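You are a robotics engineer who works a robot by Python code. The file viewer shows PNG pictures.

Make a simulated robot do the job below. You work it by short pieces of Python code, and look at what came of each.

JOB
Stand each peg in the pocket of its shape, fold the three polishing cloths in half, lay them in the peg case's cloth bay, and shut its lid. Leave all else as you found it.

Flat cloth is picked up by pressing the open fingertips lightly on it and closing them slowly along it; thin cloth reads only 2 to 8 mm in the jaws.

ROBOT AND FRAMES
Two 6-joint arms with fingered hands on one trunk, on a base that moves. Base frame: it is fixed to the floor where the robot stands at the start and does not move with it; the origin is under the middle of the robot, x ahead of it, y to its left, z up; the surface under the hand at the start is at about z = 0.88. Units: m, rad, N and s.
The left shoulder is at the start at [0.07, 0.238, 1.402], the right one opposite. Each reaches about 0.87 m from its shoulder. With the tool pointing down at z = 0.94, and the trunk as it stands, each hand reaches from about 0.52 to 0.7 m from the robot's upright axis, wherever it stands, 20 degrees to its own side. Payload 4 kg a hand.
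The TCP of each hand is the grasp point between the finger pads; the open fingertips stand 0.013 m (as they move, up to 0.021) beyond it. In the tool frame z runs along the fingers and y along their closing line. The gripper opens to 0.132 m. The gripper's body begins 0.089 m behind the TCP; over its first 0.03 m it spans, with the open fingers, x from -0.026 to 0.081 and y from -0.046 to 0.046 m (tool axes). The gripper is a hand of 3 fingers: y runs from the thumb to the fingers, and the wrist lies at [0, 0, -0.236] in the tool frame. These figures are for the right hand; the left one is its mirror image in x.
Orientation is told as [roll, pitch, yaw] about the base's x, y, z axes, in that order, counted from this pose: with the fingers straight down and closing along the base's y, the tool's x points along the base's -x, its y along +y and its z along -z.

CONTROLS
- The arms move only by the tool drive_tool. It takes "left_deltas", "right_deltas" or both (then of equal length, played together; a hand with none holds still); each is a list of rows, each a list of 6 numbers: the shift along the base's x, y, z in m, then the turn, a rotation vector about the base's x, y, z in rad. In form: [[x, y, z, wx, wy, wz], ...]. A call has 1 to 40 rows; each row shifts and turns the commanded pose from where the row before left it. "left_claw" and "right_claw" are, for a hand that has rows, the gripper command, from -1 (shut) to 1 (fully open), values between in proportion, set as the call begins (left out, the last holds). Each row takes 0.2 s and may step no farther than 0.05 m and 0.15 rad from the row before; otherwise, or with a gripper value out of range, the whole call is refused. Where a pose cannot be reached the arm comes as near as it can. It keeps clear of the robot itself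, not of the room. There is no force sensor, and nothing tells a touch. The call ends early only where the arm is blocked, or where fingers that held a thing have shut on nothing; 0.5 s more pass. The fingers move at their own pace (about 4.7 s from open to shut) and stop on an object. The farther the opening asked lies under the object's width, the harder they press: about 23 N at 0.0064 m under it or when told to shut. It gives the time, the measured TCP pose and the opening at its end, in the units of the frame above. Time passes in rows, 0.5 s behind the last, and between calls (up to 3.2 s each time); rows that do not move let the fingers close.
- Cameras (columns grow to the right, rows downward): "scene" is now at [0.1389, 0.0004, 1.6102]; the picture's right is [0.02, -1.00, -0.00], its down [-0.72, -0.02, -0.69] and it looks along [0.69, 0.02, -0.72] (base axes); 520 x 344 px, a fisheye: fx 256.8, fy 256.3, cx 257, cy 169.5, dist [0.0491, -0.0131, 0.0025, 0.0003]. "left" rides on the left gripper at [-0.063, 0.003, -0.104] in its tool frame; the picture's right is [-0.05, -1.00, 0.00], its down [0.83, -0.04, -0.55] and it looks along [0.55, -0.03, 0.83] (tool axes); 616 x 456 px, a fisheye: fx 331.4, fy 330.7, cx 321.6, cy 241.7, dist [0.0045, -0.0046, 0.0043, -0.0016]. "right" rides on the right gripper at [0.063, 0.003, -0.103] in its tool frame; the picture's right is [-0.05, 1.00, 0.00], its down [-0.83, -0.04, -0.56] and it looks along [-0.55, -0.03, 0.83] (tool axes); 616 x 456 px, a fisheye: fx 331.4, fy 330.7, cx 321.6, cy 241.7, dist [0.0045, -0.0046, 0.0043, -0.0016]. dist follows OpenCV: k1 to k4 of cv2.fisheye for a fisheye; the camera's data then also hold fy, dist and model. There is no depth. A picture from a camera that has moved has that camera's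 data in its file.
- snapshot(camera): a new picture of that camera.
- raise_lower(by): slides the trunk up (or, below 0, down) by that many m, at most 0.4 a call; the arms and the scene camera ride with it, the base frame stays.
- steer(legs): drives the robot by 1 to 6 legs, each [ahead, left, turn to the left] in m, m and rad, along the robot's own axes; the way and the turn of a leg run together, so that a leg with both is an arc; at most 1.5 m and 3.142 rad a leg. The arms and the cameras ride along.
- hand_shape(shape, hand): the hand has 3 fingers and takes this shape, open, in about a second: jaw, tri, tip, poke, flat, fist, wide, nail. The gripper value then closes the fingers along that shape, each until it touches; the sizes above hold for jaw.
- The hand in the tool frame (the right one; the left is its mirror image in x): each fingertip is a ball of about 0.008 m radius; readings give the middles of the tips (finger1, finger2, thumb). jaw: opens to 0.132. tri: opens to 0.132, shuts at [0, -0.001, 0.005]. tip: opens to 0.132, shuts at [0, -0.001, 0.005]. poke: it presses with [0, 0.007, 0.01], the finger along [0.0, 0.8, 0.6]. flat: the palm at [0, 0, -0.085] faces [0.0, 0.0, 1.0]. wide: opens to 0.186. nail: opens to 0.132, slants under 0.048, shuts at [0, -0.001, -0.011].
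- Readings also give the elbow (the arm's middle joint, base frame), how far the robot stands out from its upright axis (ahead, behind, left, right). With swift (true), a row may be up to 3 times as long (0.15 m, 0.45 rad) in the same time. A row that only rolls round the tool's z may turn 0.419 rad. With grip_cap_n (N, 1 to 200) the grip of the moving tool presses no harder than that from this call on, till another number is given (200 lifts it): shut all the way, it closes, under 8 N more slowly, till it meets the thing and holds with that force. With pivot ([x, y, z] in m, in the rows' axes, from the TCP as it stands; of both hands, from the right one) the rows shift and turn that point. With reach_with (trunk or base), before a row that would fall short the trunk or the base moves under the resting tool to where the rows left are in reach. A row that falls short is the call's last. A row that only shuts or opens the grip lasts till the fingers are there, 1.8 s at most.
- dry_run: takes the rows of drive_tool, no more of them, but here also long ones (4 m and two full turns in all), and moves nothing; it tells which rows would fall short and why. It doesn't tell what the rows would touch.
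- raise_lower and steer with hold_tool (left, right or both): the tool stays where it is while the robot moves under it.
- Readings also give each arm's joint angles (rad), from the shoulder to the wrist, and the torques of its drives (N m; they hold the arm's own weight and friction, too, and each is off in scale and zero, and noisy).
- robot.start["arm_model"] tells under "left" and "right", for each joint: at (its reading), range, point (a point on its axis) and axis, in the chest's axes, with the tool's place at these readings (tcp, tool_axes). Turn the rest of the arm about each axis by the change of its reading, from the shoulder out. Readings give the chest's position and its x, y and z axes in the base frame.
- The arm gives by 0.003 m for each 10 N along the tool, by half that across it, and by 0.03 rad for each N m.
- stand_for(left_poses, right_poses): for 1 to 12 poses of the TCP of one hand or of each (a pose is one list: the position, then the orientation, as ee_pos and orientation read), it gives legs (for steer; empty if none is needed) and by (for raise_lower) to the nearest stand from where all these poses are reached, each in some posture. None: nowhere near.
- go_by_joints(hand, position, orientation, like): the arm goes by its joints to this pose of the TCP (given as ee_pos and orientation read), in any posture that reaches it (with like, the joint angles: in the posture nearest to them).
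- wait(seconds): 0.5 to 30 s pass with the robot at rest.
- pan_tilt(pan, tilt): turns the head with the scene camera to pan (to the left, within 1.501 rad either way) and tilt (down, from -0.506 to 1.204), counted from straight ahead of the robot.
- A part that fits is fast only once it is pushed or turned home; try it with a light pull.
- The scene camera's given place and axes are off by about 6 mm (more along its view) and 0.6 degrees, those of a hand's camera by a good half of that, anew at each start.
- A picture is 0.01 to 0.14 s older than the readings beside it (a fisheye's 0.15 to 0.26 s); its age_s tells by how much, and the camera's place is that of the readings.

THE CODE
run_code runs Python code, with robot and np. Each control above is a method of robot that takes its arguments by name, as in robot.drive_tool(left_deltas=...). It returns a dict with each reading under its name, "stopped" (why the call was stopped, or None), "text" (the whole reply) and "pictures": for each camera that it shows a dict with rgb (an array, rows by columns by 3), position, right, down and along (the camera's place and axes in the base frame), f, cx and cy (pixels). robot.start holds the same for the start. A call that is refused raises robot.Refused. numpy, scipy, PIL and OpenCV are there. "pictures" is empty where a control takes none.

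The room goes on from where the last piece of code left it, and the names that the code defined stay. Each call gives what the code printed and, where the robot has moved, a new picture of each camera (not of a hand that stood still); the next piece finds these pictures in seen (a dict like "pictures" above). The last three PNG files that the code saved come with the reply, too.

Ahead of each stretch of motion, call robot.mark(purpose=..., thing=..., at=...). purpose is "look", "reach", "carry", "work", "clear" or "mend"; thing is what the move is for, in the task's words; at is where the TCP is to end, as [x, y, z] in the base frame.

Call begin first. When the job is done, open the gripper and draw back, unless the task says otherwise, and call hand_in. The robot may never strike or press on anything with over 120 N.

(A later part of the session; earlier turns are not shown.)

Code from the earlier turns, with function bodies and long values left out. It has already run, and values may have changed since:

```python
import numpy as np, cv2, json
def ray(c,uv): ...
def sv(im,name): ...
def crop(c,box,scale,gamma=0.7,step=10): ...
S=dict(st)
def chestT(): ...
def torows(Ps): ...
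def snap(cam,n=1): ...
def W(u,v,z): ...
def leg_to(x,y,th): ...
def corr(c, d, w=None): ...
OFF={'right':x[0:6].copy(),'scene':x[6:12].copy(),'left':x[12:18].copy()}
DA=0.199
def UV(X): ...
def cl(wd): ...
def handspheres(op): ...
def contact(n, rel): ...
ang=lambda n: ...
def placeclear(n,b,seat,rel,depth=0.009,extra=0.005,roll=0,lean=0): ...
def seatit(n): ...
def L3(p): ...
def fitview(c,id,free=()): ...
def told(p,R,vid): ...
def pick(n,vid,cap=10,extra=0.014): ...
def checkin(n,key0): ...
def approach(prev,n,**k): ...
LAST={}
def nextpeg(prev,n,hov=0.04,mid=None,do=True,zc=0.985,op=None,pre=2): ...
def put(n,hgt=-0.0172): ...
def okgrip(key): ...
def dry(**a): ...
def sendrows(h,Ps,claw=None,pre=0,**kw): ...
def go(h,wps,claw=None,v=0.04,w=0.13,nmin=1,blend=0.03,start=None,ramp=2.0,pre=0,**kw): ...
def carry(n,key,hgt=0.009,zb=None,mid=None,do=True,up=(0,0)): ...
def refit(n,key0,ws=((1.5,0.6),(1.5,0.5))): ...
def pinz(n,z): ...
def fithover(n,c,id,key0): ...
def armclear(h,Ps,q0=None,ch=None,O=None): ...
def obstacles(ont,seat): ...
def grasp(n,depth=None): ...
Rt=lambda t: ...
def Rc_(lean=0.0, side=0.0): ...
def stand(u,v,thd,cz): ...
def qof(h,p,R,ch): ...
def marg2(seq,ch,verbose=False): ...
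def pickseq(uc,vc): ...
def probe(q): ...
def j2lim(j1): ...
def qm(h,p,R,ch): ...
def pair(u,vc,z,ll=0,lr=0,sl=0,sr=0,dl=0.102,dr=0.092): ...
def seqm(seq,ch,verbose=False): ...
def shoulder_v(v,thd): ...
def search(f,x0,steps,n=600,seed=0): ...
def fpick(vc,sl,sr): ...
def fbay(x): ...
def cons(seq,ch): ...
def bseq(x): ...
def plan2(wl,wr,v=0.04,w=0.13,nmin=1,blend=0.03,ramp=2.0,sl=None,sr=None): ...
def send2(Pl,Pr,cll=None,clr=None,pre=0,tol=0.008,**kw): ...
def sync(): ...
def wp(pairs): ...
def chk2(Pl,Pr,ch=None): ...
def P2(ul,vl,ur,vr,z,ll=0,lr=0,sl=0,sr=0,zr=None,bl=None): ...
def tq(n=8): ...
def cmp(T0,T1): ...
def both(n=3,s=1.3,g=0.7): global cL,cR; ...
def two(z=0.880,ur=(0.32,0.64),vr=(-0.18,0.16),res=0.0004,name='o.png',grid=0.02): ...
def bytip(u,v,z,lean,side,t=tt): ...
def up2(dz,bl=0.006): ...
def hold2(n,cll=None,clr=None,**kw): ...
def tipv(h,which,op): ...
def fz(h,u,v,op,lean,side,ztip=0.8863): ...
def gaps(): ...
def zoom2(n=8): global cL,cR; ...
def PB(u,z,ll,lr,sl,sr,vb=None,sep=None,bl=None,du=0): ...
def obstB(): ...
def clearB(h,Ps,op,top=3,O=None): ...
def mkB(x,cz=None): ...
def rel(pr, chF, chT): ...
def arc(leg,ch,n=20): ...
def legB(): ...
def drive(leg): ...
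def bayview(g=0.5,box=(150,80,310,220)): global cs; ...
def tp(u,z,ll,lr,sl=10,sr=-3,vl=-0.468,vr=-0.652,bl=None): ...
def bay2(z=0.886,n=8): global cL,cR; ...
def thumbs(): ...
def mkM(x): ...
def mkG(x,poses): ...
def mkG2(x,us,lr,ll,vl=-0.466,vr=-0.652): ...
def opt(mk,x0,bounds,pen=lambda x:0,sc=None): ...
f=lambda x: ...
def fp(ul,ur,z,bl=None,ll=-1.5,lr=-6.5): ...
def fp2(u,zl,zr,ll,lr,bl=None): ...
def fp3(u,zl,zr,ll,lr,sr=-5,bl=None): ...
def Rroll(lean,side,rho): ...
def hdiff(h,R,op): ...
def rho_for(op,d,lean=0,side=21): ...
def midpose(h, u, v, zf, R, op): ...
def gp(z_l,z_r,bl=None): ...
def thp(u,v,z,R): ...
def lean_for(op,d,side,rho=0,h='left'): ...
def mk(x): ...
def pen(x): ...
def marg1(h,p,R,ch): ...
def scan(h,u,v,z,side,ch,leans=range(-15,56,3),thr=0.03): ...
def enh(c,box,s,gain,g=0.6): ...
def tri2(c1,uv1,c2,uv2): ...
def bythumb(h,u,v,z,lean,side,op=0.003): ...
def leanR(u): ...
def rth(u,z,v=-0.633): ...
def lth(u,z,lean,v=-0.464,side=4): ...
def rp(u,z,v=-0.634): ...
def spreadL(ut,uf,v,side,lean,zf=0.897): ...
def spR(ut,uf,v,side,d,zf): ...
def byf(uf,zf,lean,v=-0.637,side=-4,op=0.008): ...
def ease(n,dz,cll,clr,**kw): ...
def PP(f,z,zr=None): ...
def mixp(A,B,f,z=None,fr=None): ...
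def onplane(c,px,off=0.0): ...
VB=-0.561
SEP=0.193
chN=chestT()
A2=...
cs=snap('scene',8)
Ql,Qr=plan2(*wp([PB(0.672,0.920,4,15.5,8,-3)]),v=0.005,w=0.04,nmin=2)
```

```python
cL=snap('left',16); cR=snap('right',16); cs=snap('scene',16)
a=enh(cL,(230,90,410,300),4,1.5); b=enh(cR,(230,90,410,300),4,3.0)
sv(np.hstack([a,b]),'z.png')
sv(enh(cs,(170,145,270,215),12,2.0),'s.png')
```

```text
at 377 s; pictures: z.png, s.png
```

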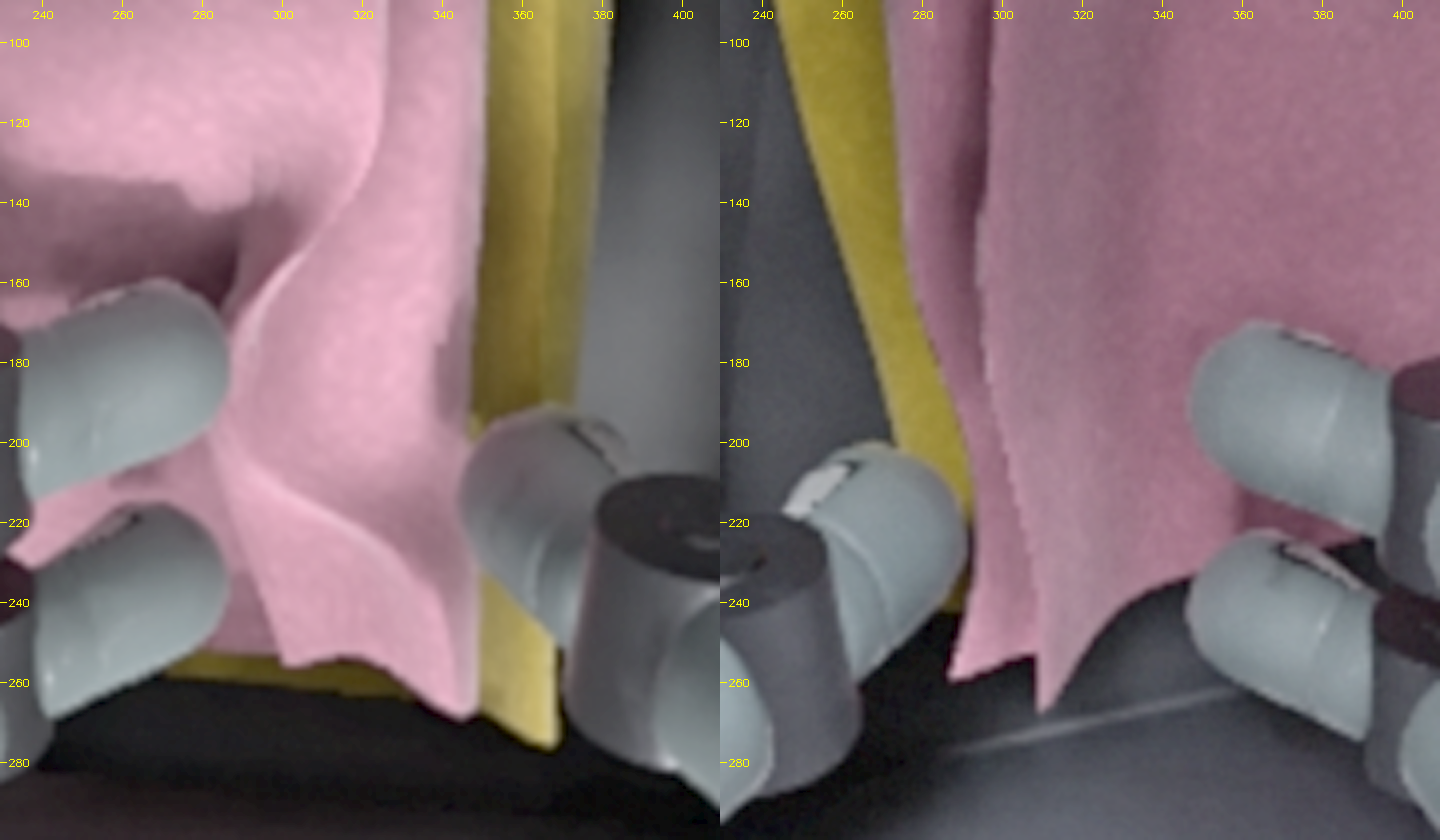

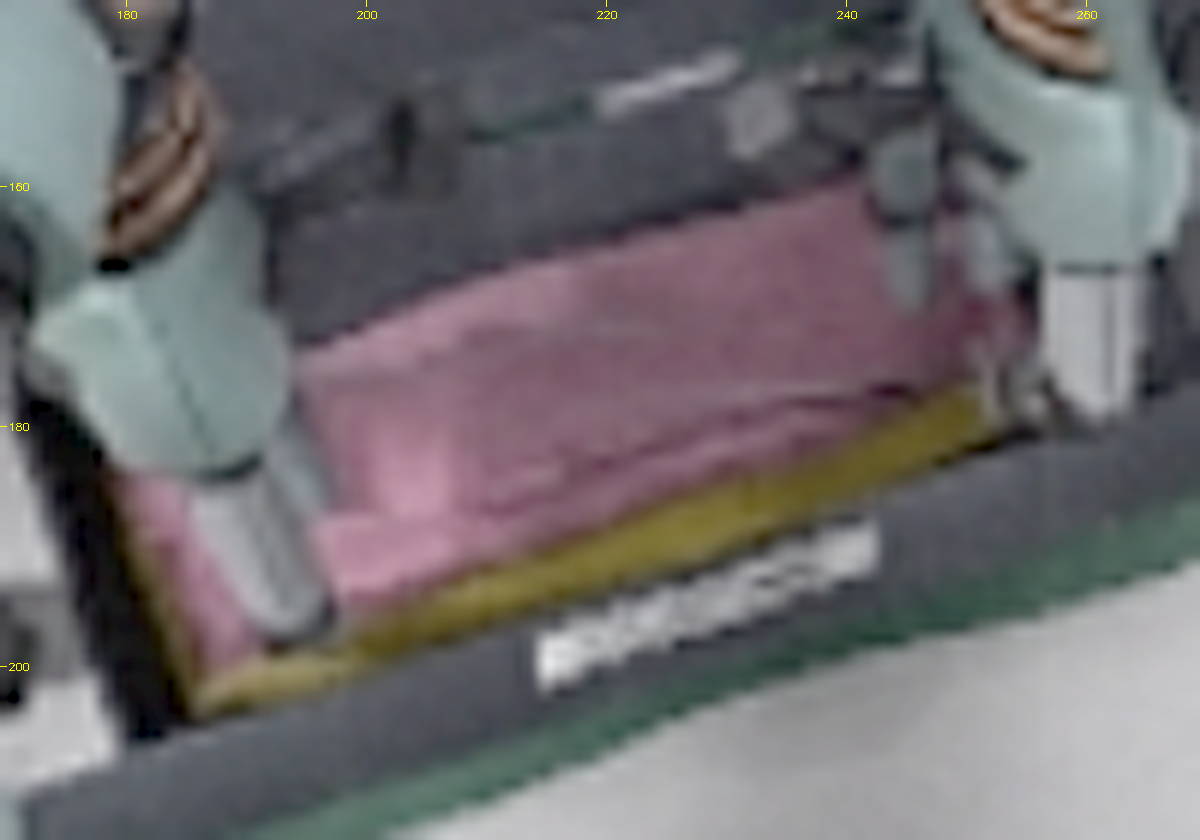

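```python
def onv(c,px,v):
    o=np.array(c['position']); r=ray(c,px)
    if isinstance(r,tuple): o,r=r
    o2=UV(o); r2=UV(o+r)-o2
    t=(v-o2[1])/r2[1]; return np.round(o2+t*r2,4)
cRc=corr(cR,OFF['right']); cLc=corr(cL,OFF['left']); csc=corr(cs,OFF['scene'])
for v in (-0.678,-0.683):
    print(v,'top crest',onv(cRc,(310,267),v),'valley',onv(cRc,(308,254),v),'low crest',onv(cRc,(288,259),v),'edge',onv(cRc,(345,234),v))
for v in (-0.436,-0.441):
    print(v,'top',onv(cLc,(302,256),v),'low',onv(cLc,(346,269),v),'yellow',onv(cLc,(367,276),v))
# crest line: scene vs right cam
def curve_tri(c1,pts1,c2,poly2):
    poly2=np.array(poly2,float); s=np.linspace(0,len(poly2)-1,200)
    P=np.c_[np.interp(s,range(len(poly2)),poly2[:,0]),np.interp(s,range(len(poly2)),poly2[:,1])]
    for p in pts1:
        rs=[tri2(c1,p,c2,tuple(q)) for q in P]; k=int(np.argmin([abs(r[1]) for r in rs])); print(p,rs[k],np.round(P[k]))
curve_tri(csc,[(228,179.5),(236,177.6),(244,176.3)],cRc,[(300,0),(298,60),(298,100),(294,150),(295,180),(303,220),(310,267)])
curve_tri(csc,[(228,184),(236,181),(244,178.3)],cRc,[(266,0),(269,60),(272,100),(277,150),(284,180),(292,215)])
```

```text
-0.678 top crest [ 0.6655 -0.678   0.9174] valley [ 0.667  -0.678   0.9076] low crest [ 0.658  -0.678   0.9082] edge [ 0.6875 -0.678   0.8972]
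-0.683 top crest [ 0.6668 -0.683   0.9104] valley [ 0.6684 -0.683   0.8999] low crest [ 0.6588 -0.683   0.9006] edge [ 0.6902 -0.683   0.8889]
-0.436 top [ 0.6814 -0.436   0.8891] low [ 0.66   -0.436   0.8979] yellow [ 0.6505 -0.436   0.9026]
-0.441 top [ 0.6805 -0.441   0.8982] low [ 0.6605 -0.441   0.9065] yellow [ 0.6516 -0.441   0.9109]
(228, 179.5) (array([ 0.6712, -0.5772,  0.9183]), 2.8) [300.   0.]
(236, 177.6) (array([ 0.6673, -0.6013,  0.9207]), 0.2) [298.  68.]
(244, 176.3) (array([ 0.6643, -0.6275,  0.9178]), 0.1) [294. 146.]
(228, 184) (array([ 0.6622, -0.5737,  0.9077]), 4.1) [266.   0.]
(236, 181) (array([ 0.6594, -0.5979,  0.9143]), 0.1) [269.  61.]
(244, 178.3) (array([ 0.6587, -0.6249,  0.9152]), 0.1) [276. 139.]
at 377 s; pictures: none, as the robot has not moved
```

```python
GV=(-0.473,-0.667); GU=0.478
best=[]
for su in (-0.15,-0.135,-0.12,-0.105):
  for sv_ in (-0.365,-0.38,-0.395):
    for th in (-18,-21,-24):
        ch=stand(su,sv_,th,1.3173)
        if shoulder_v(sv_,th)<-0.705: continue
        ml={s:marg1('left',W(GU,GV[0],0.892),Rc_(1.5,s),ch) for s in (2,5,8)}
        mr={l:marg1('right',W(GU,GV[1],0.892),Rc_(l,-2),ch) for l in (0.4,2,4)}
        best.append((min(ml[5],mr[2]),su,sv_,th,round(shoulder_v(sv_,th),3),{k:round(x,3) for k,x in ml.items()},{k:round(x,3) for k,x in mr.items()}))
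for b in sorted(best,key=lambda x:-x[0])[:14]: print(b[1:])
```

```text
(-0.105, -0.38, -21, np.float64(-0.694), {2: np.float64(-0.007), 5: np.float64(0.008), 8: np.float64(0.025)}, {0.4: np.float64(-0.006), 2: np.float64(0.019), 4: np.float64(0.048)})
(-0.12, -0.38, -18, np.float64(-0.696), {2: np.float64(-0.013), 5: np.float64(-0.0), 8: np.float64(0.014)}, {0.4: np.float64(-0.014), 2: np.float64(0.011), 4: np.float64(0.042)})
(-0.105, -0.365, -21, np.float64(-0.679), {2: np.float64(-0.024), 5: np.float64(-0.01), 8: np.float64(0.005)}, {0.4: np.float64(-0.011), 2: np.float64(0.014), 4: np.float64(0.044)})
(-0.12, -0.365, -18, np.float64(-0.681), {2: np.float64(-0.026), 5: np.float64(-0.015), 8: np.float64(-0.003)}, {0.4: np.float64(-0.019), 2: np.float64(0.006), 4: np.float64(0.036)})
(-0.105, -0.38, -18, np.float64(-0.696), {2: np.float64(-0.052), 5: np.float64(-0.038), 8: np.float64(-0.023)}, {0.4: np.float64(0.043), 2: np.float64(0.068), 4: np.float64(0.082)})
(-0.105, -0.365, -18, np.float64(-0.681), {2: np.float64(-0.066), 5: np.float64(-0.054), 8: np.float64(-0.041)}, {0.4: np.float64(0.038), 2: np.float64(0.063), 4: np.float64(0.093)})
(-0.15, -0.365, -18, np.float64(-0.681), {2: np.float64(0.05), 5: np.float64(0.059), 8: np.float64(0.07)}, {0.4: -0.2, 2: -0.2, 4: -0.2})
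(-0.15, -0.365, -21, np.float64(-0.679), {2: np.float64(0.087), 5: np.float64(0.099), 8: np.float64(0.112)}, {0.4: -0.2, 2: -0.2, 4: -0.2})
(-0.15, -0.38, -18, np.float64(-0.696), {2: np.float64(0.061), 5: np.float64(0.072), 8: np.float64(0.085)}, {0.4: -0.2, 2: -0.2, 4: -0.2})
(-0.15, -0.38, -21, np.float64(-0.694), {2: np.float64(0.101), 5: np.float64(0.115), 8: np.float64(0.129)}, {0.4: -0.2, 2: -0.2, 4: -0.2})
(-0.135, -0.365, -18, np.float64(-0.681), {2: np.float64(0.012), 5: np.float64(0.023), 8: np.float64(0.035)}, {0.4: -0.2, 2: -0.2, 4: -0.2})
(-0.135, -0.365, -21, np.float64(-0.679), {2: np.float64(0.052), 5: np.float64(0.064), 8: np.float64(0.077)}, {0.4: -0.2, 2: -0.2, 4: -0.2})
(-0.135, -0.365, -24, np.float64(-0.677), {2: np.float64(0.096), 5: np.float64(0.109), 8: np.float64(0.125)}, {0.4: -0.2, 2: -0.2, 4: -0.2})
(-0.135, -0.38, -18, np.float64(-0.696), {2: np.float64(0.025), 5: np.float64(0.037), 8: np.float64(0.05)}, {0.4: -0.2, 2: -0.2, 4: np.float64(-0.015)})
at 377 s; pictures: none, as the robot has not moved
```

```python
best=[]
GV=(-0.471,-0.662)
for cz in (1.3173,1.295,1.275):
 for su in (-0.135,-0.125,-0.115,-0.105,-0.095,-0.085):
  for sv_ in (-0.375,-0.388):
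    for th in (-18,-21,-24,-27,-30):
        ch=stand(su,sv_,th,cz)
        if shoulder_v(sv_,th)<-0.703: continue
        mr=marg1('right',W(GU,GV[1],0.892),Rc_(1.0,-1),ch)
        if mr<-0.02: continue
        ml=marg1('left',W(GU,GV[0],0.892),Rc_(1.5,3),ch)
        best.append((round(float(min(ml,mr)),3),cz,su,sv_,th,round(float(shoulder_v(sv_,th)),3),round(float(ml),3),round(float(mr),3)))
for cz in (1.3173,1.295,1.275):
    for b in sorted([x for x in best if x[1]==cz],key=lambda x:-x[0])[:5]: print(b)
import dis
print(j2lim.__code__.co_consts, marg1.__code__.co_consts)
```

```text
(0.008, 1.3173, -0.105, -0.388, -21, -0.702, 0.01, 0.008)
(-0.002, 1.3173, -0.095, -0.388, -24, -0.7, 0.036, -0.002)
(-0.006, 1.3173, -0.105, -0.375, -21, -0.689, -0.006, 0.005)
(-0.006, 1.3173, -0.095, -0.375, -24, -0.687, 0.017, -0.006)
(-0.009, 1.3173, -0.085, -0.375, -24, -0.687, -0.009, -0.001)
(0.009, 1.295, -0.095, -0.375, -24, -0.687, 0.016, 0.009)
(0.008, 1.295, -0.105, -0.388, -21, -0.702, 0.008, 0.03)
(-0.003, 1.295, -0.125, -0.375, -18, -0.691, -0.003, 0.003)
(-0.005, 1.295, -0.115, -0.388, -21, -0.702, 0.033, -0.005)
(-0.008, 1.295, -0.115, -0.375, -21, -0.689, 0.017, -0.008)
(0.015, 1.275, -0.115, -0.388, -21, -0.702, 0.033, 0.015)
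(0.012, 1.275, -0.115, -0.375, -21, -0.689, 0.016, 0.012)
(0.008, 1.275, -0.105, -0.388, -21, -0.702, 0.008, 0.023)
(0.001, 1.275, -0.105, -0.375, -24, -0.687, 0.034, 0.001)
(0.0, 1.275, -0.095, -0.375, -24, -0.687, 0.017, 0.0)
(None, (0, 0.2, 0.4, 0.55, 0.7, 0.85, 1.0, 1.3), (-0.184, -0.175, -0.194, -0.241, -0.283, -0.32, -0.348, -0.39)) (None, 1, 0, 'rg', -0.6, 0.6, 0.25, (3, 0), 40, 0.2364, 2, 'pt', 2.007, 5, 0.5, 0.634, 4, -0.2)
at 377 s; pictures: none, as the robot has not moved
```

```python
best=[]
for su in (-0.12,-0.114,-0.108,-0.102,-0.096,-0.09):
    for th in (-20,-21,-22,-23,-24,-25):
        sv_=-0.384; ch=stand(su,sv_,th,1.3173)
        mr=marg1('right',W(GU,GV[1],0.892),Rc_(2.0,-1),ch)
        ml=marg1('left',W(GU,GV[0],0.892),Rc_(2.2,5),ch)
        best.append((round(float(min(ml,mr)),3),su,sv_,th,round(float(shoulder_v(sv_,th)),3),round(float(ml),3),round(float(mr),3)))
for b in sorted(best,key=lambda x:-x[0])[:8]: print(b)
print(S['stands out'])
for z in (0.95,0.965,0.98):
    print(z,'L',scan('left',0.66,-0.4645,z,8,chN),'R',scan('right',0.66,-0.6575,z,-3,chN))
```

```text
(0.017, -0.102, -0.384, -22, -0.698, 0.017, 0.018)
(0.012, -0.108, -0.384, -21, -0.698, 0.016, 0.012)
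(0.005, -0.114, -0.384, -20, -0.699, 0.015, 0.005)
(0.005, -0.096, -0.384, -23, -0.697, 0.019, 0.005)
(0.002, -0.102, -0.384, -23, -0.697, 0.035, 0.002)
(0.002, -0.096, -0.384, -22, -0.698, 0.002, 0.013)
(0.001, -0.102, -0.384, -21, -0.698, 0.001, 0.033)
(0.0, -0.108, -0.384, -20, -0.699, 0.0, 0.028)
[0.75, 0.27, 0.3, 0.3]
0.95 L (0, 0.083, (-15, 6)) R (12, 0.083, (9, 21))
0.965 L (3, 0.074, (-15, 6)) R (12, 0.082, (9, 21))
0.98 L (3, 0.056, (-15, 6)) R (12, 0.081, (9, 21))
at 377 s; pictures: none, as the robot has not moved
```

```python
SG=(-0.103,-0.384,-21.8); chG=stand(*SG,1.3173)
for u in (0.49,0.51):
    print(u,'L',scan('left',u,GV[0],0.965,8,chG),'R',scan('right',u,GV[1],0.965,-1,chG))
HG=P2(0.505,GV[0],0.505,GV[1],0.968,-1,9,8,-1)
H0=rel(HG,chG,chN)
for h in H0: print(h,np.round(UV(H0[h][0]),3))
L1=PB(0.669,0.932,4,15,8,-3); L2=PB(0.664,0.950,3,13,8,-3)
Pl,Pr=plan2(*wp([L1,L2,H0]),v=0.012,w=0.06,ramp=3.0,blend=0.012)
print(len(Pl)); chk2(Pl,Pr)
print(clearB('left',Pl,0.022),clearB('right',Pr,0.022))
print(clearB('left',Pl[-3:],0.034),clearB('right',Pr[-3:],0.034))
for a,b in zip(Pl,Pr): print(np.round(UV(a[0]),3),np.round(UV(b[0]),3))
```

```text
0.49 L (6, 0.029, None) R (3, 0.018, None)
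0.51 L (6, 0.054, (3, 9)) R (6, 0.028, None)
left [ 0.646 -0.426  0.966]
right [ 0.653 -0.617  0.965]
10
left rows 9 ok True margin 0.04 j7 0.46..0.48 maxstep 0.04 end [ 0.69 -0.15  0.    1.32  0.02 -1.97  0.48]
   j2 margin 0.084  j6 min -1.97  j4 min 1.10
right rows 9 ok True margin 0.06 j7 -0.15..-0.13 maxstep 0.05 end [ 0.95 -0.34  0.    0.79 -0.16 -1.62 -0.13]
   j2 margin 0.002  j6 min -1.62  j4 min 0.72
[('front', 11.0), ('s_black', 15.0), ('floor', 25.0)] [('front', 4.1), ('rwall', 20.5), ('floor', 21.6)]
[('s_black', 14.5), ('board', 25.5), ('front', 26.8)] [('front', 23.3), ('room', 58.8), ('rwall', 63.9)]
[ 0.672 -0.464  0.92 ] [ 0.672 -0.658  0.92 ]
[ 0.671 -0.464  0.923] [ 0.671 -0.658  0.923]
[ 0.67  -0.464  0.929] [ 0.67  -0.658  0.929]
[ 0.667 -0.464  0.94 ] [ 0.667 -0.658  0.94 ]
[ 0.663 -0.462  0.949] [ 0.664 -0.654  0.949]
[ 0.658 -0.453  0.955] [ 0.661 -0.645  0.955]
[ 0.654 -0.443  0.959] [ 0.658 -0.635  0.958]
[ 0.65  -0.435  0.962] [ 0.656 -0.626  0.962]
[ 0.647 -0.429  0.965] [ 0.654 -0.62   0.964]
[ 0.646 -0.426  0.966] [ 0.653 -0.617  0.965]
at 377 s; pictures: none, as the robot has not moved
```

```python
robot.mark(purpose='clear',thing='pink polishing cloth',at=[float(x) for x in W(0.660,-0.650,0.950)])
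L1=PB(0.668,0.927,4,15,8,-3); L2=PB(0.660,0.948,3,12,8,-3,vb=VB+0.004)
Pl,Pr=plan2(*wp([L1,L2]),v=0.008,w=0.06,ramp=2.0,blend=0.008)
print(clearB('left',Pl,0.022),clearB('right',Pr,0.022)); chk2(Pl,Pr)
send2(Pl,Pr)
both(4,1.3,0.5); bay2(0.902)
cs=snap('scene',8); sv(enh(cs,(170,145,270,215),12,2.0),'s.png')
```

```text
[('front', 11.0), ('floor', 25.0), ('board', 30.7)] [('front', 4.1), ('rwall', 20.5), ('floor', 21.6)]
left rows 6 ok True margin 0.19 j7 0.45..0.46 maxstep 0.03 end [ 0.71 -0.21  0.    1.21 -0.06 -1.82  0.45]
   j2 margin 0.079  j6 min -1.82  j4 min 1.10
right rows 6 ok True margin 0.14 j7 -0.16..-0.15 maxstep 0.03 end [ 0.93 -0.26  0.    0.79 -0.07 -1.53 -0.15]
   j2 margin 0.077  j6 min -1.53  j4 min 0.72
rows 6 stopped None t 378.4
  left uvz [ 0.6601 -0.4597  0.9474] err mm [ 0.1  0.8 -0.6] rot [ 0.11 -0.07  0.29] open 0.0195 q [ 0.7  -0.21  0.    1.24 -0.06 -1.83  0.45]
  right uvz [ 0.6595 -0.6532  0.9486] err mm [-0.5  0.3  0.6] rot [-0.01 -0.33 -0.2 ] open 0.0215 q [ 0.91 -0.27  0.    0.84 -0.09 -1.55 -0.14]
at 378 s; pictures: scene, right, left, h.png, o.png, s.png
```

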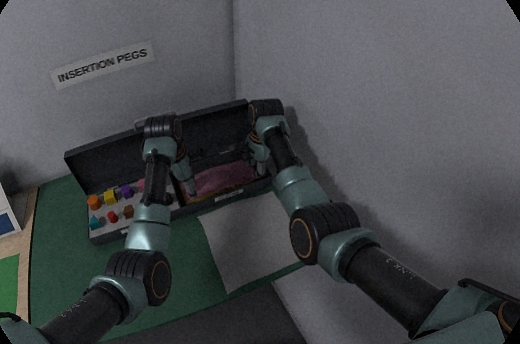

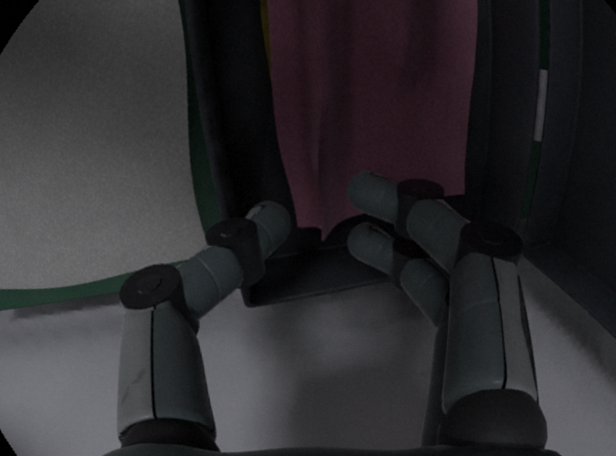

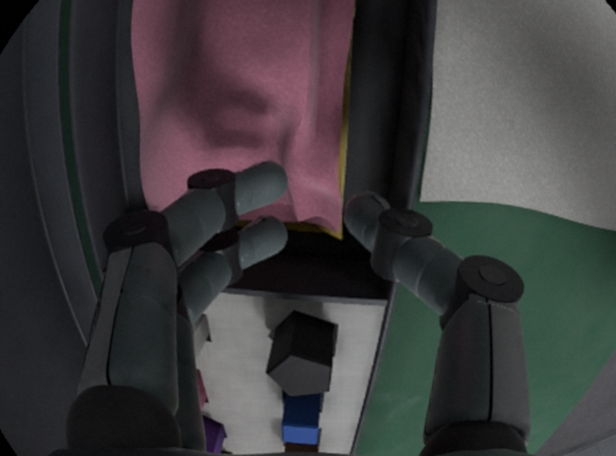

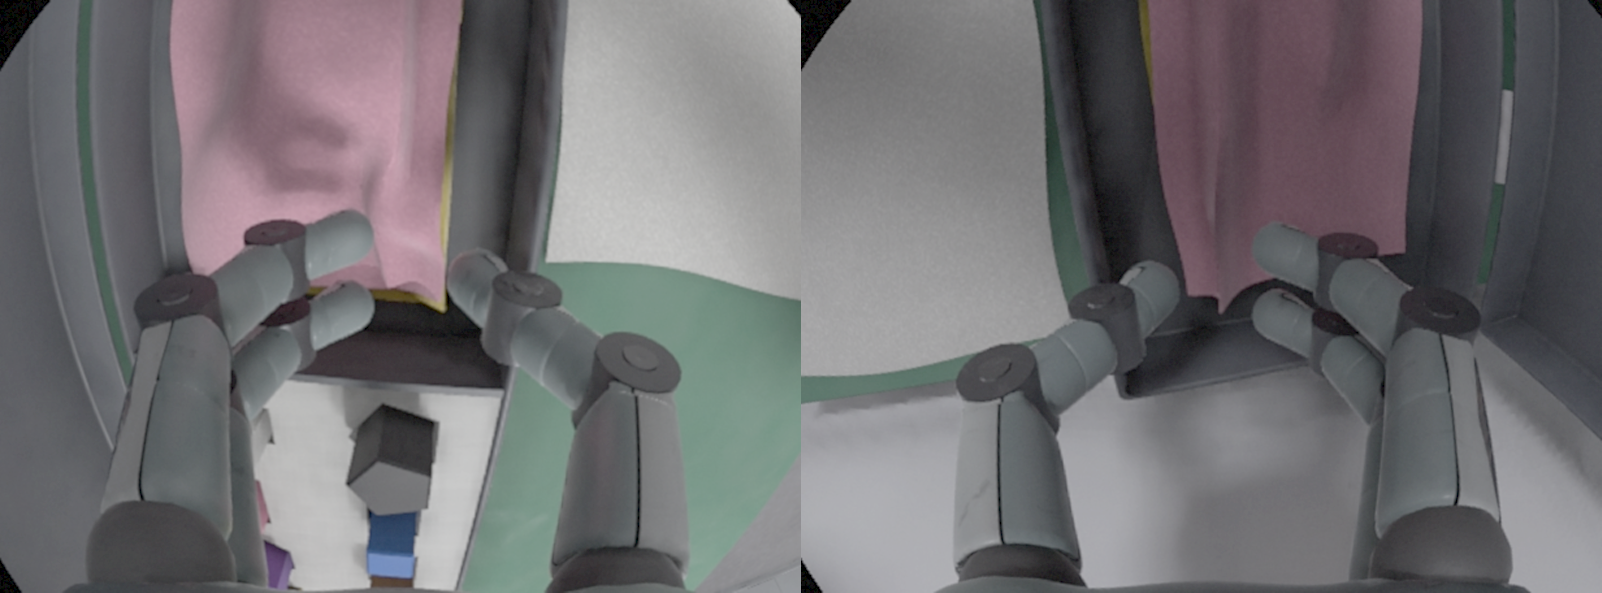

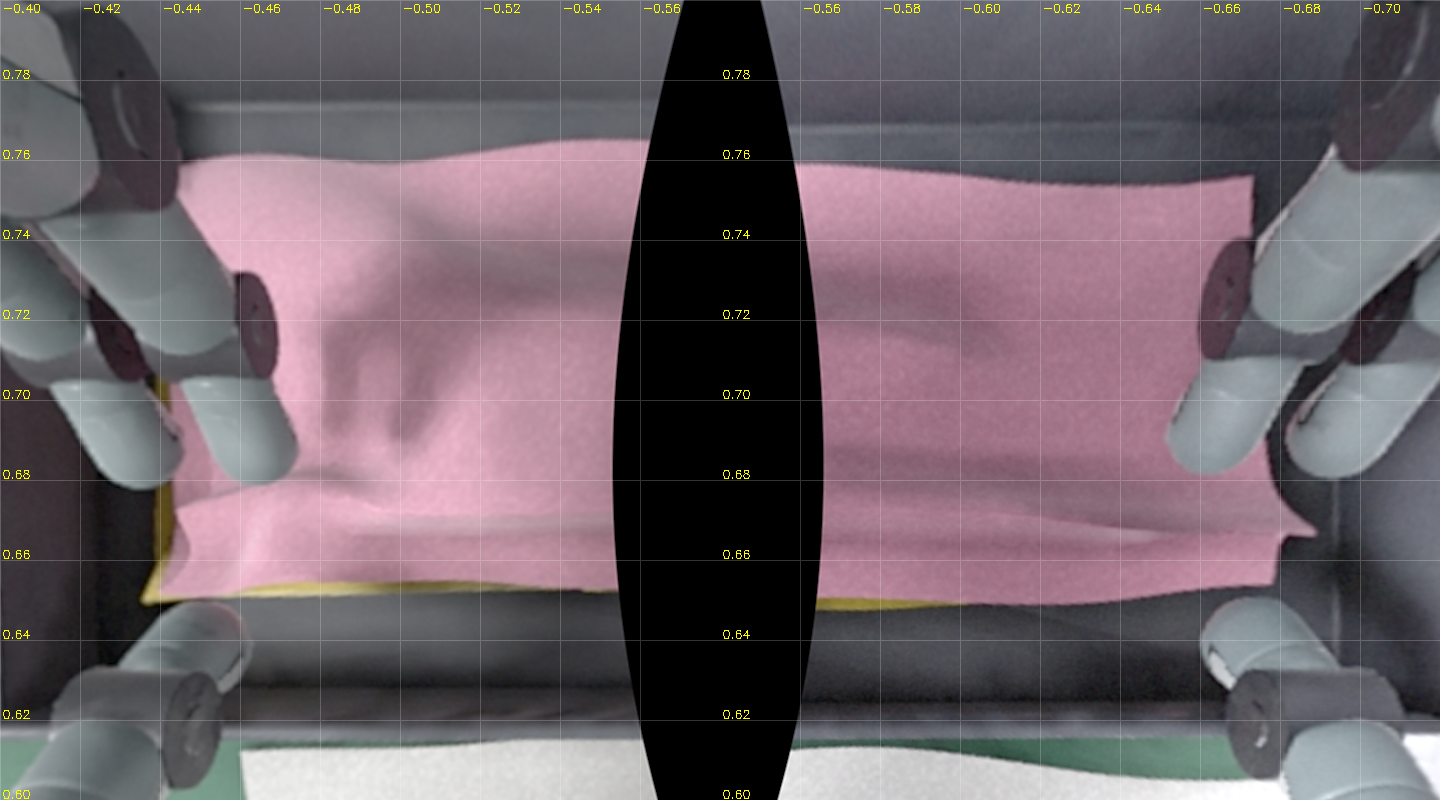

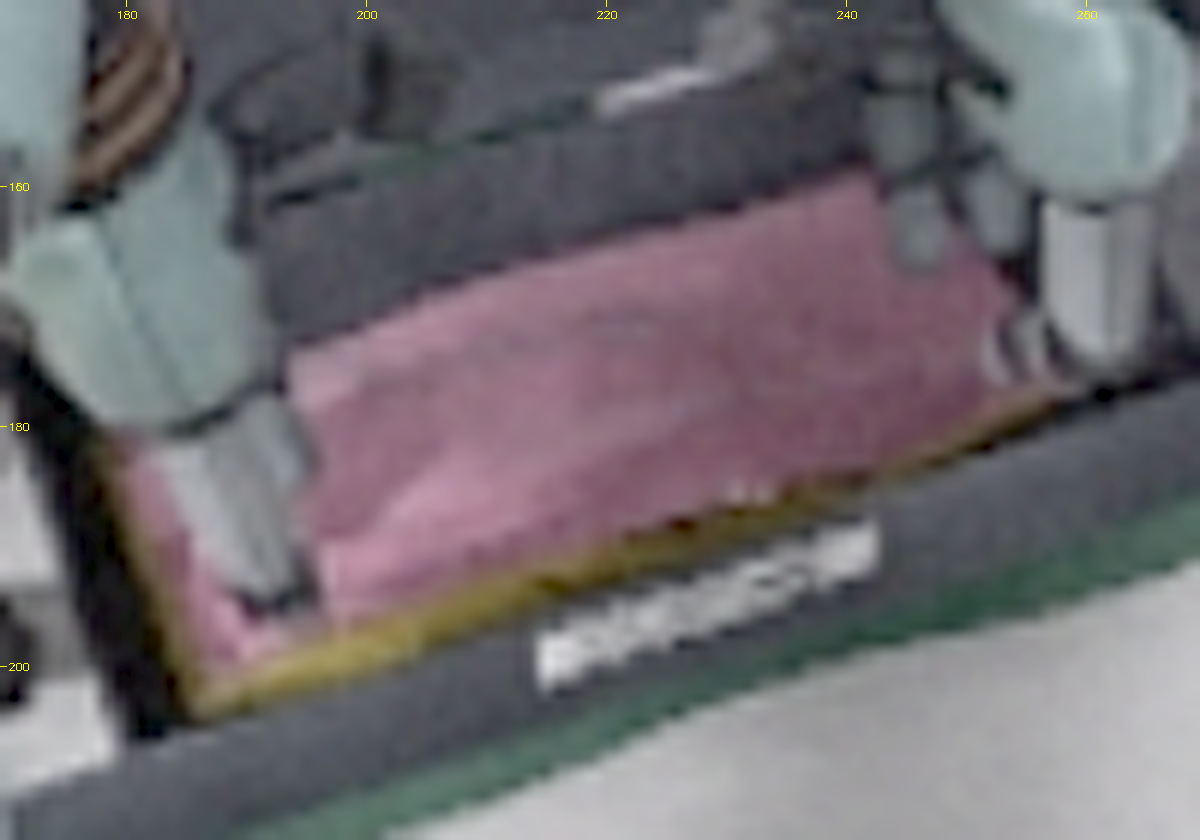

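```python
for u,z,ll,sl,lr,sr in [(0.505,0.958,4,8,6,-2),(0.51,0.958,4,8,7,-3),(0.51,0.96,3,9,7,-3),(0.515,0.96,4,8,8,-3)]:
    HG=P2(u,GV[0],u,GV[1],z,ll,lr,sl,sr)
    H0=rel(HG,chG,chN)
    print(u,z,[ (h,np.round(UV(H0[h][0]),3),round(float(marg1(h,*H0[h][:2],chN)),3), clearB(h,[H0[h][:2]],0.034,top=2)) for h in H0])
lg=leg_to(*W(SG[0],SG[1],0)[:2],DA+np.radians(SG[2])); print(lg)
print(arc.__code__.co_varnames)
```

```text
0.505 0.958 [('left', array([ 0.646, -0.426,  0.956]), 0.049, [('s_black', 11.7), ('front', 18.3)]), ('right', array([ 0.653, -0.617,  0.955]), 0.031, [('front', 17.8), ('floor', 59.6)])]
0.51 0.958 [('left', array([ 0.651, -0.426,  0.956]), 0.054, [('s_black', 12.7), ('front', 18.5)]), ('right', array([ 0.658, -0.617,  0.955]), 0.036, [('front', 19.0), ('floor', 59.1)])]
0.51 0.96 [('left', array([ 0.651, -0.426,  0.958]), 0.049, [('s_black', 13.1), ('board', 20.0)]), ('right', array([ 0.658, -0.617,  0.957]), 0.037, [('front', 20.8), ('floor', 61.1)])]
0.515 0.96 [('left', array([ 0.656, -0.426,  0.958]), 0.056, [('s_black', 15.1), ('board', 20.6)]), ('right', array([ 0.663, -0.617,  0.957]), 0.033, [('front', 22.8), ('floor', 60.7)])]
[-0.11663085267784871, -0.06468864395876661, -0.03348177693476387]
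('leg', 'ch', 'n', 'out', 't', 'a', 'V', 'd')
at 378 s; pictures: none, as the robot has not moved
```

```python
HG=P2(0.51,GV[0],0.51,GV[1],0.960,3,7,9,-3); H0=rel(HG,chG,chN)
robot.mark(purpose='reach',thing='grey polishing cloth',at=[float(x) for x in W(GU,GV[1],0.892)])
Pl,Pr=plan2(*wp([H0]),v=0.014,w=0.06,ramp=2.0)
chk2(Pl,Pr); print(clearB('left',Pl,0.034),clearB('right',Pr,0.034))
send2(Pl,Pr,cl(0.034),cl(0.034))
drive([lg])
both(4)
two(0.879,(0.32,0.64),(-0.73,-0.41))
cs=snap('scene',3); sv(crop(cs,(0,0,520,344),2,step=50),'s.png')
```

```text
left rows 4 ok True margin 0.10 j7 0.45..0.47 maxstep 0.06 end [ 0.64 -0.15  0.    1.38 -0.01 -1.91  0.47]
   j2 margin 0.079  j6 min -1.91  j4 min 1.21
right rows 4 ok True margin 0.09 j7 -0.15..-0.12 maxstep 0.07 end [ 1.04 -0.31  0.    0.61 -0.09 -1.56 -0.12]
   j2 margin 0.041  j6 min -1.56  j4 min 0.61
[('s_black', 13.1), ('front', 14.6), ('board', 19.7)] [('front', 12.1), ('room', 26.4), ('rwall', 32.8)]
rows 4 stopped None t 379.5
  left uvz [ 0.6506 -0.4254  0.9573] err mm [-0.1  0.8 -0.3] rot [ 0.05  0.22 -0.25] open 0.0314 q [ 0.63 -0.15  0.    1.4  -0.   -1.92  0.46]
  right uvz [ 0.6581 -0.6172  0.9581] err mm [-0.3 -0.1  0.7] rot [ 0.02 -0.02 -0.17] open 0.033 q [ 1.02 -0.32  0.    0.66 -0.1  -1.58 -0.12]
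stopped None t 381.5 stand [-0.102  -0.3807  0.    ] theta -21.77
  left [ 0.5154 -0.4678  0.9572] 0.0314 [  2.6  -8.8 -78.5]
  right [ 0.5162 -0.6587  0.9574] 0.033 [  6.8   3.2 -78.5]
at 381 s; pictures: scene, right, left, h.png, o.png, s.png
```

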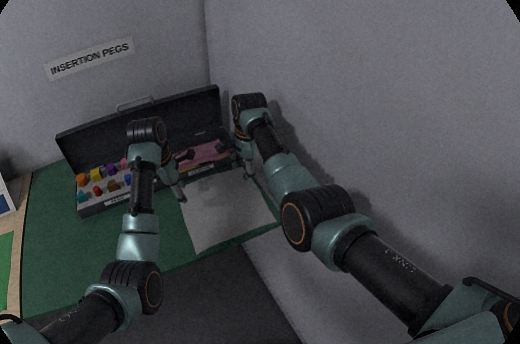

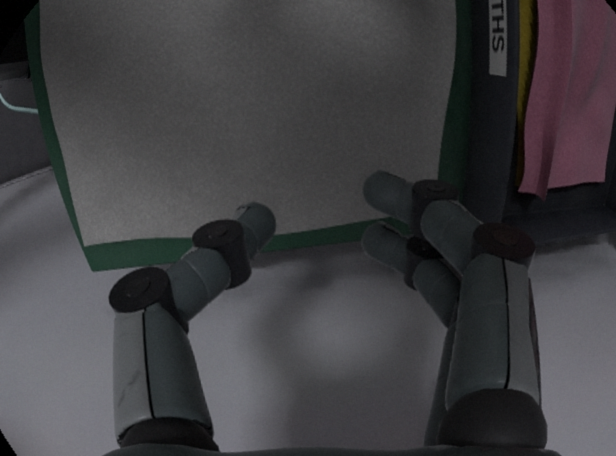

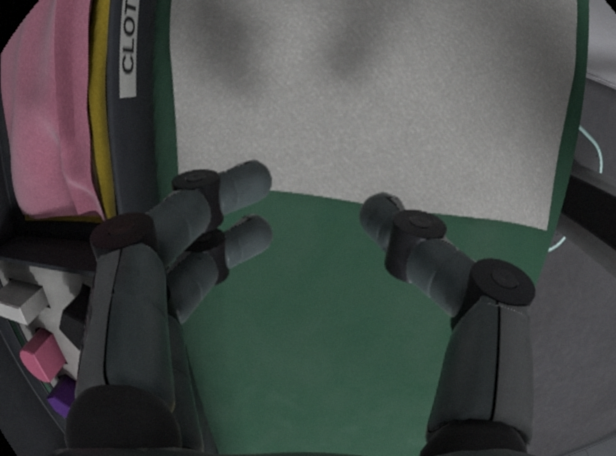

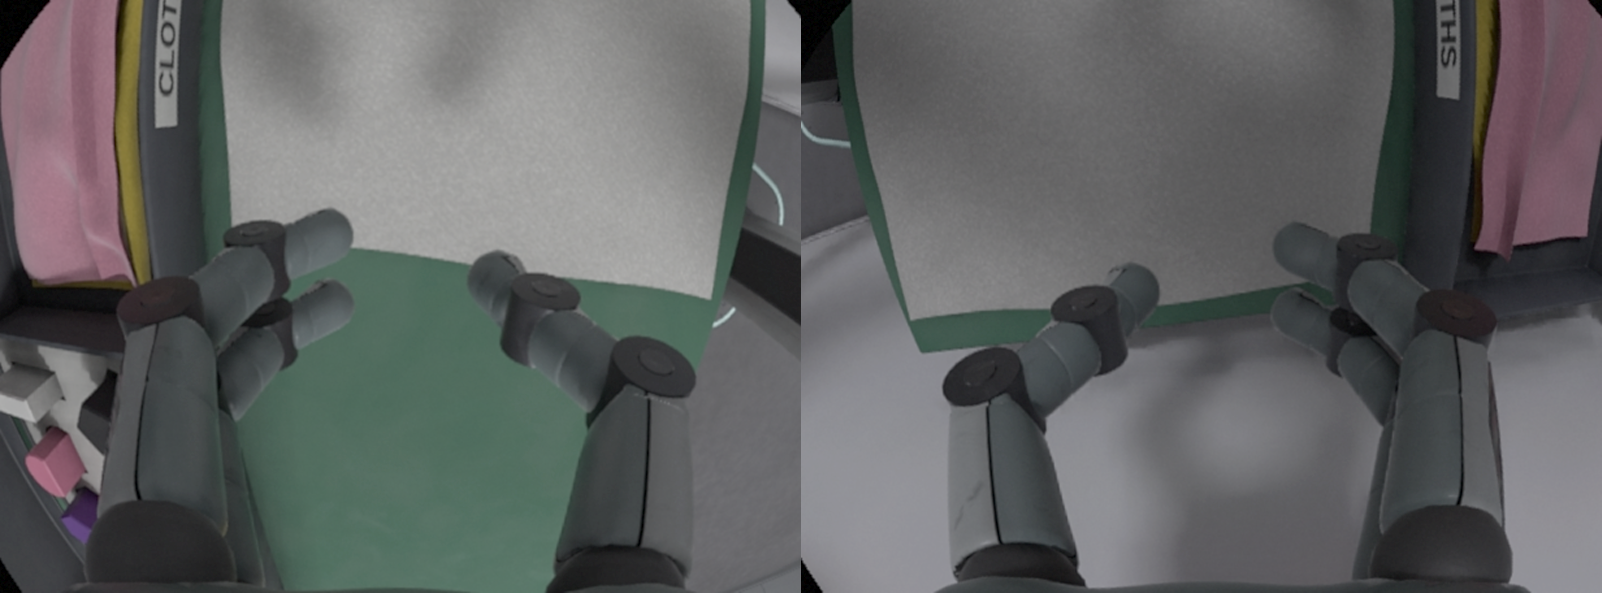

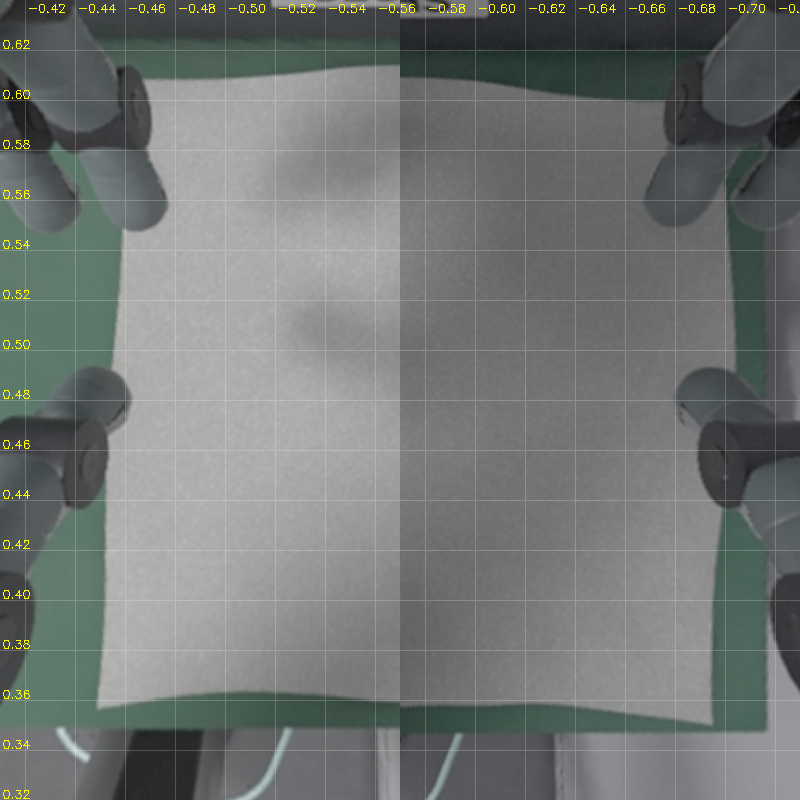

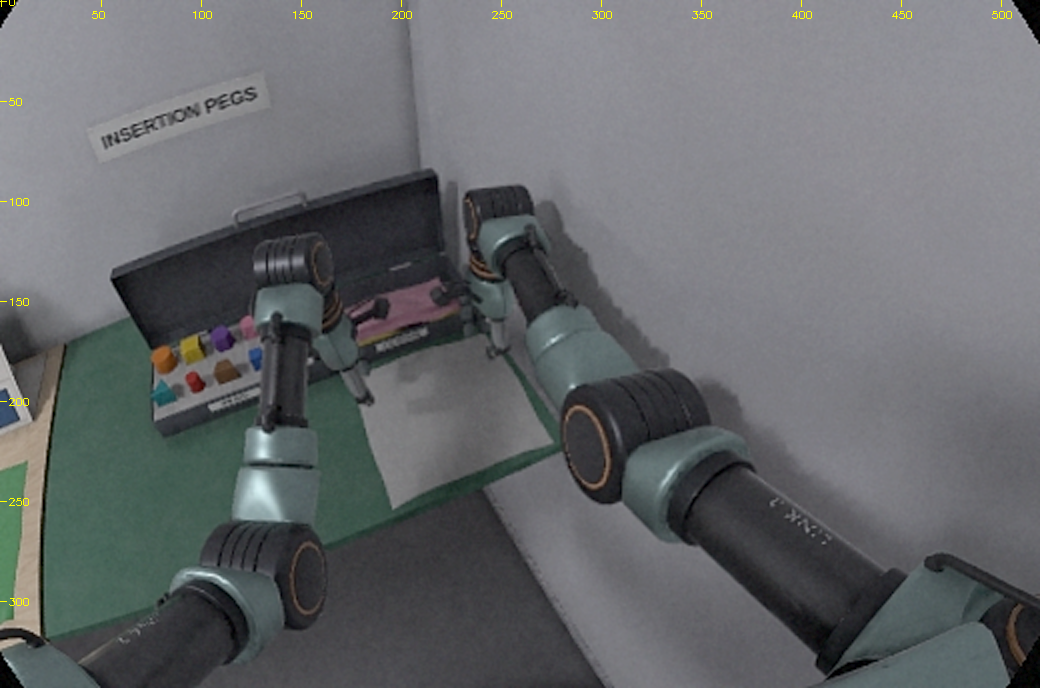

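```python
chN=chestT()
for vl in (-0.476,-0.480):
    print('L',vl,{(l,s):round(float(marg1('left',W(0.482,vl,0.892),Rc_(l,s),chN)),3) for l in (2,4) for s in (3,5,7,9)})
for vr in (-0.666,-0.672):
    print('R',vr,{(l,s):round(float(marg1('right',W(0.480,vr,0.892),Rc_(l,s),chN)),3) for l in (1,2,3,4) for s in (-4,-1,2)})
for h,l,s in (('left',2.2,5),('left',3,7),('right',2,-1),('right',3,2),('right',3,-3)):
    R=Rc_(l,s); print(h,l,s,[[round(float((R@tipv(h,w,op))[2])*1000,1) for w in ('thumb','outer','inner')] for op in (0.034,0.019,0.005)], 'wrist dv',round(float(UV(R@np.array([0,0,-0.236]))[1]),3))
```

```text
L -0.476 {(2, 3): -0.007, (2, 5): 0.004, (2, 7): 0.015, (2, 9): 0.027, (4, 3): -0.029, (4, 5): -0.018, (4, 7): -0.006, (4, 9): 0.006}
L -0.48 {(2, 3): -0.012, (2, 5): -0.002, (2, 7): 0.009, (2, 9): 0.021, (4, 3): -0.034, (4, 5): -0.023, (4, 7): -0.012, (4, 9): -0.0}
R -0.666 {(1, -4): 0.017, (1, -1): 0.021, (1, 2): 0.016, (2, -4): 0.033, (2, -1): 0.03, (2, 2): 0.007, (3, -4): 0.046, (3, -1): 0.022, (3, 2): -0.001, (4, -4): 0.039, (4, -1): 0.015, (4, 2): -0.008}
R -0.672 {(1, -4): 0.015, (1, -1): 0.02, (1, 2): 0.023, (2, -4): 0.03, (2, -1): 0.035, (2, 2): 0.018, (3, -4): 0.046, (3, -1): 0.034, (3, 2): 0.01, (4, -4): 0.051, (4, -1): 0.027, (4, 2): 0.003}
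left 2.2 5 [[-5.0, -5.4, -3.3], [-4.7, -5.7, -3.6], [-4.4, -5.9, -3.8]] wrist dv 0.021
left 3 7 [[-5.3, -5.4, -2.5], [-4.9, -5.8, -2.9], [-4.6, -6.2, -3.2]] wrist dv 0.029
right 2 -1 [[-4.9, -4.6, -4.2], [-4.6, -4.9, -4.5], [-4.4, -5.1, -4.7]] wrist dv -0.004
right 3 2 [[-5.4, -3.6, -4.4], [-5.0, -4.0, -4.8], [-4.6, -4.3, -5.2]] wrist dv 0.008
right 3 -3 [[-5.3, -4.6, -3.4], [-5.0, -5.0, -3.7], [-4.6, -5.4, -4.1]] wrist dv -0.012
at 381 s; pictures: none, as the robot has not moved
```

```python
GK=dict(ul=0.4825,vl=-0.478,ur=0.480,vr=-0.673)
seq=[P2(0.486,GK['vl']+0.001,0.484,GK['vr']+0.002,0.918,2.6,3,7.5,-1.5),
     P2(GK['ul'],GK['vl'],GK['ur'],GK['vr'],0.8917,2.6,2,7,-1,zr=0.8910)]
Pl,Pr=plan2(*wp(seq),v=0.018,ramp=3.0,blend=0.015)
for a,b in zip(Pl,Pr): print(np.round(UV(a[0]),3),np.round(UV(b[0]),3))
chk2(Pl,Pr)
print(clearB('right',Pr,0.034))
r=robot.dry_run(left_deltas=torows(Pl),right_deltas=torows(Pr)); print(r['text'][:600])
```

```text
[ 0.515 -0.468  0.957] [ 0.516 -0.659  0.957]
[ 0.513 -0.469  0.954] [ 0.513 -0.66   0.954]
[ 0.507 -0.47   0.946] [ 0.507 -0.662  0.946]
[ 0.498 -0.473  0.934] [ 0.497 -0.666  0.934]
[ 0.489 -0.476  0.921] [ 0.487 -0.67   0.921]
[ 0.484 -0.477  0.906] [ 0.482 -0.672  0.906]
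[ 0.483 -0.478  0.896] [ 0.481 -0.673  0.896]
[ 0.483 -0.478  0.892] [ 0.48  -0.673  0.891]
left rows 7 ok True margin 0.10 j7 0.45..0.46 maxstep 0.03 end [ 0.51 -0.22  0.    1.37 -0.11 -1.79  0.45]
   j2 margin 0.007  j6 min -1.91  j4 min 1.37
right rows 7 ok True margin 0.09 j7 -0.14..-0.11 maxstep 0.04 end [ 0.94 -0.29  0.    0.6  -0.15 -1.53 -0.13]
   j2 margin 0.034  j6 min -1.59  j4 min 0.60
[('room', 14.9), ('front', 73.3), ('rwall', 78.0)]
every row is in reach
left fingertips at the last pose, as now bent (base frame): [[0.594, -0.38, 0.889], [0.59, -0.357, 0.887], [0.542, -0.379, 0.886]]
right fingertips at the last pose, as now bent (base frame): [[0.625, -0.548, 0.887], [0.63, -0.571, 0.885], [0.578, -0.57, 0.886]]
at 381 s; pictures: scene
```

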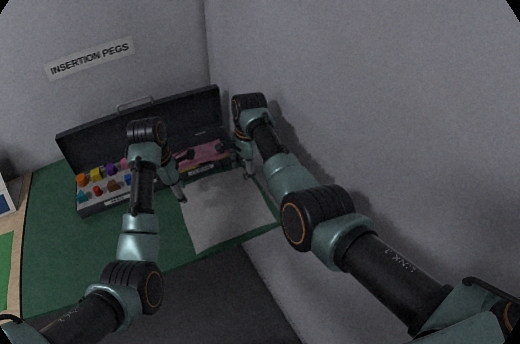

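```python
send2(Pl,Pr)
thumbs(); gaps()
both(4)
two(0.879,(0.32,0.64),(-0.73,-0.41))
```

```text
rows 7 stopped None t 383.3
  left uvz [ 0.4818 -0.4776  0.8957] err mm [-0.7  0.4  4. ] rot [ 0.03 -0.09  0.23] open 0.0327 q [ 0.5  -0.22  0.    1.39 -0.11 -1.8   0.45]
  right uvz [ 0.4791 -0.6723  0.8947] err mm [-0.9  0.7  3.7] rot [ 0.11 -0.1  -0.01] open 0.0333 q [ 0.92 -0.3   0.    0.64 -0.16 -1.55 -0.14]
left tips uvz [[0.5061, -0.4891, 0.8933], [0.5072, -0.466, 0.8904], [0.4575, -0.4782, 0.8913]]
right tips uvz [[0.5042, -0.6607, 0.8909], [0.504, -0.6837, 0.8909], [0.4541, -0.6721, 0.8896]]
left gaps mm [33.9 35.2] open 0.0327
right gaps mm [35.4 35.2] open 0.0333
at 383 s; pictures: scene, right, left, h.png, o.png
```

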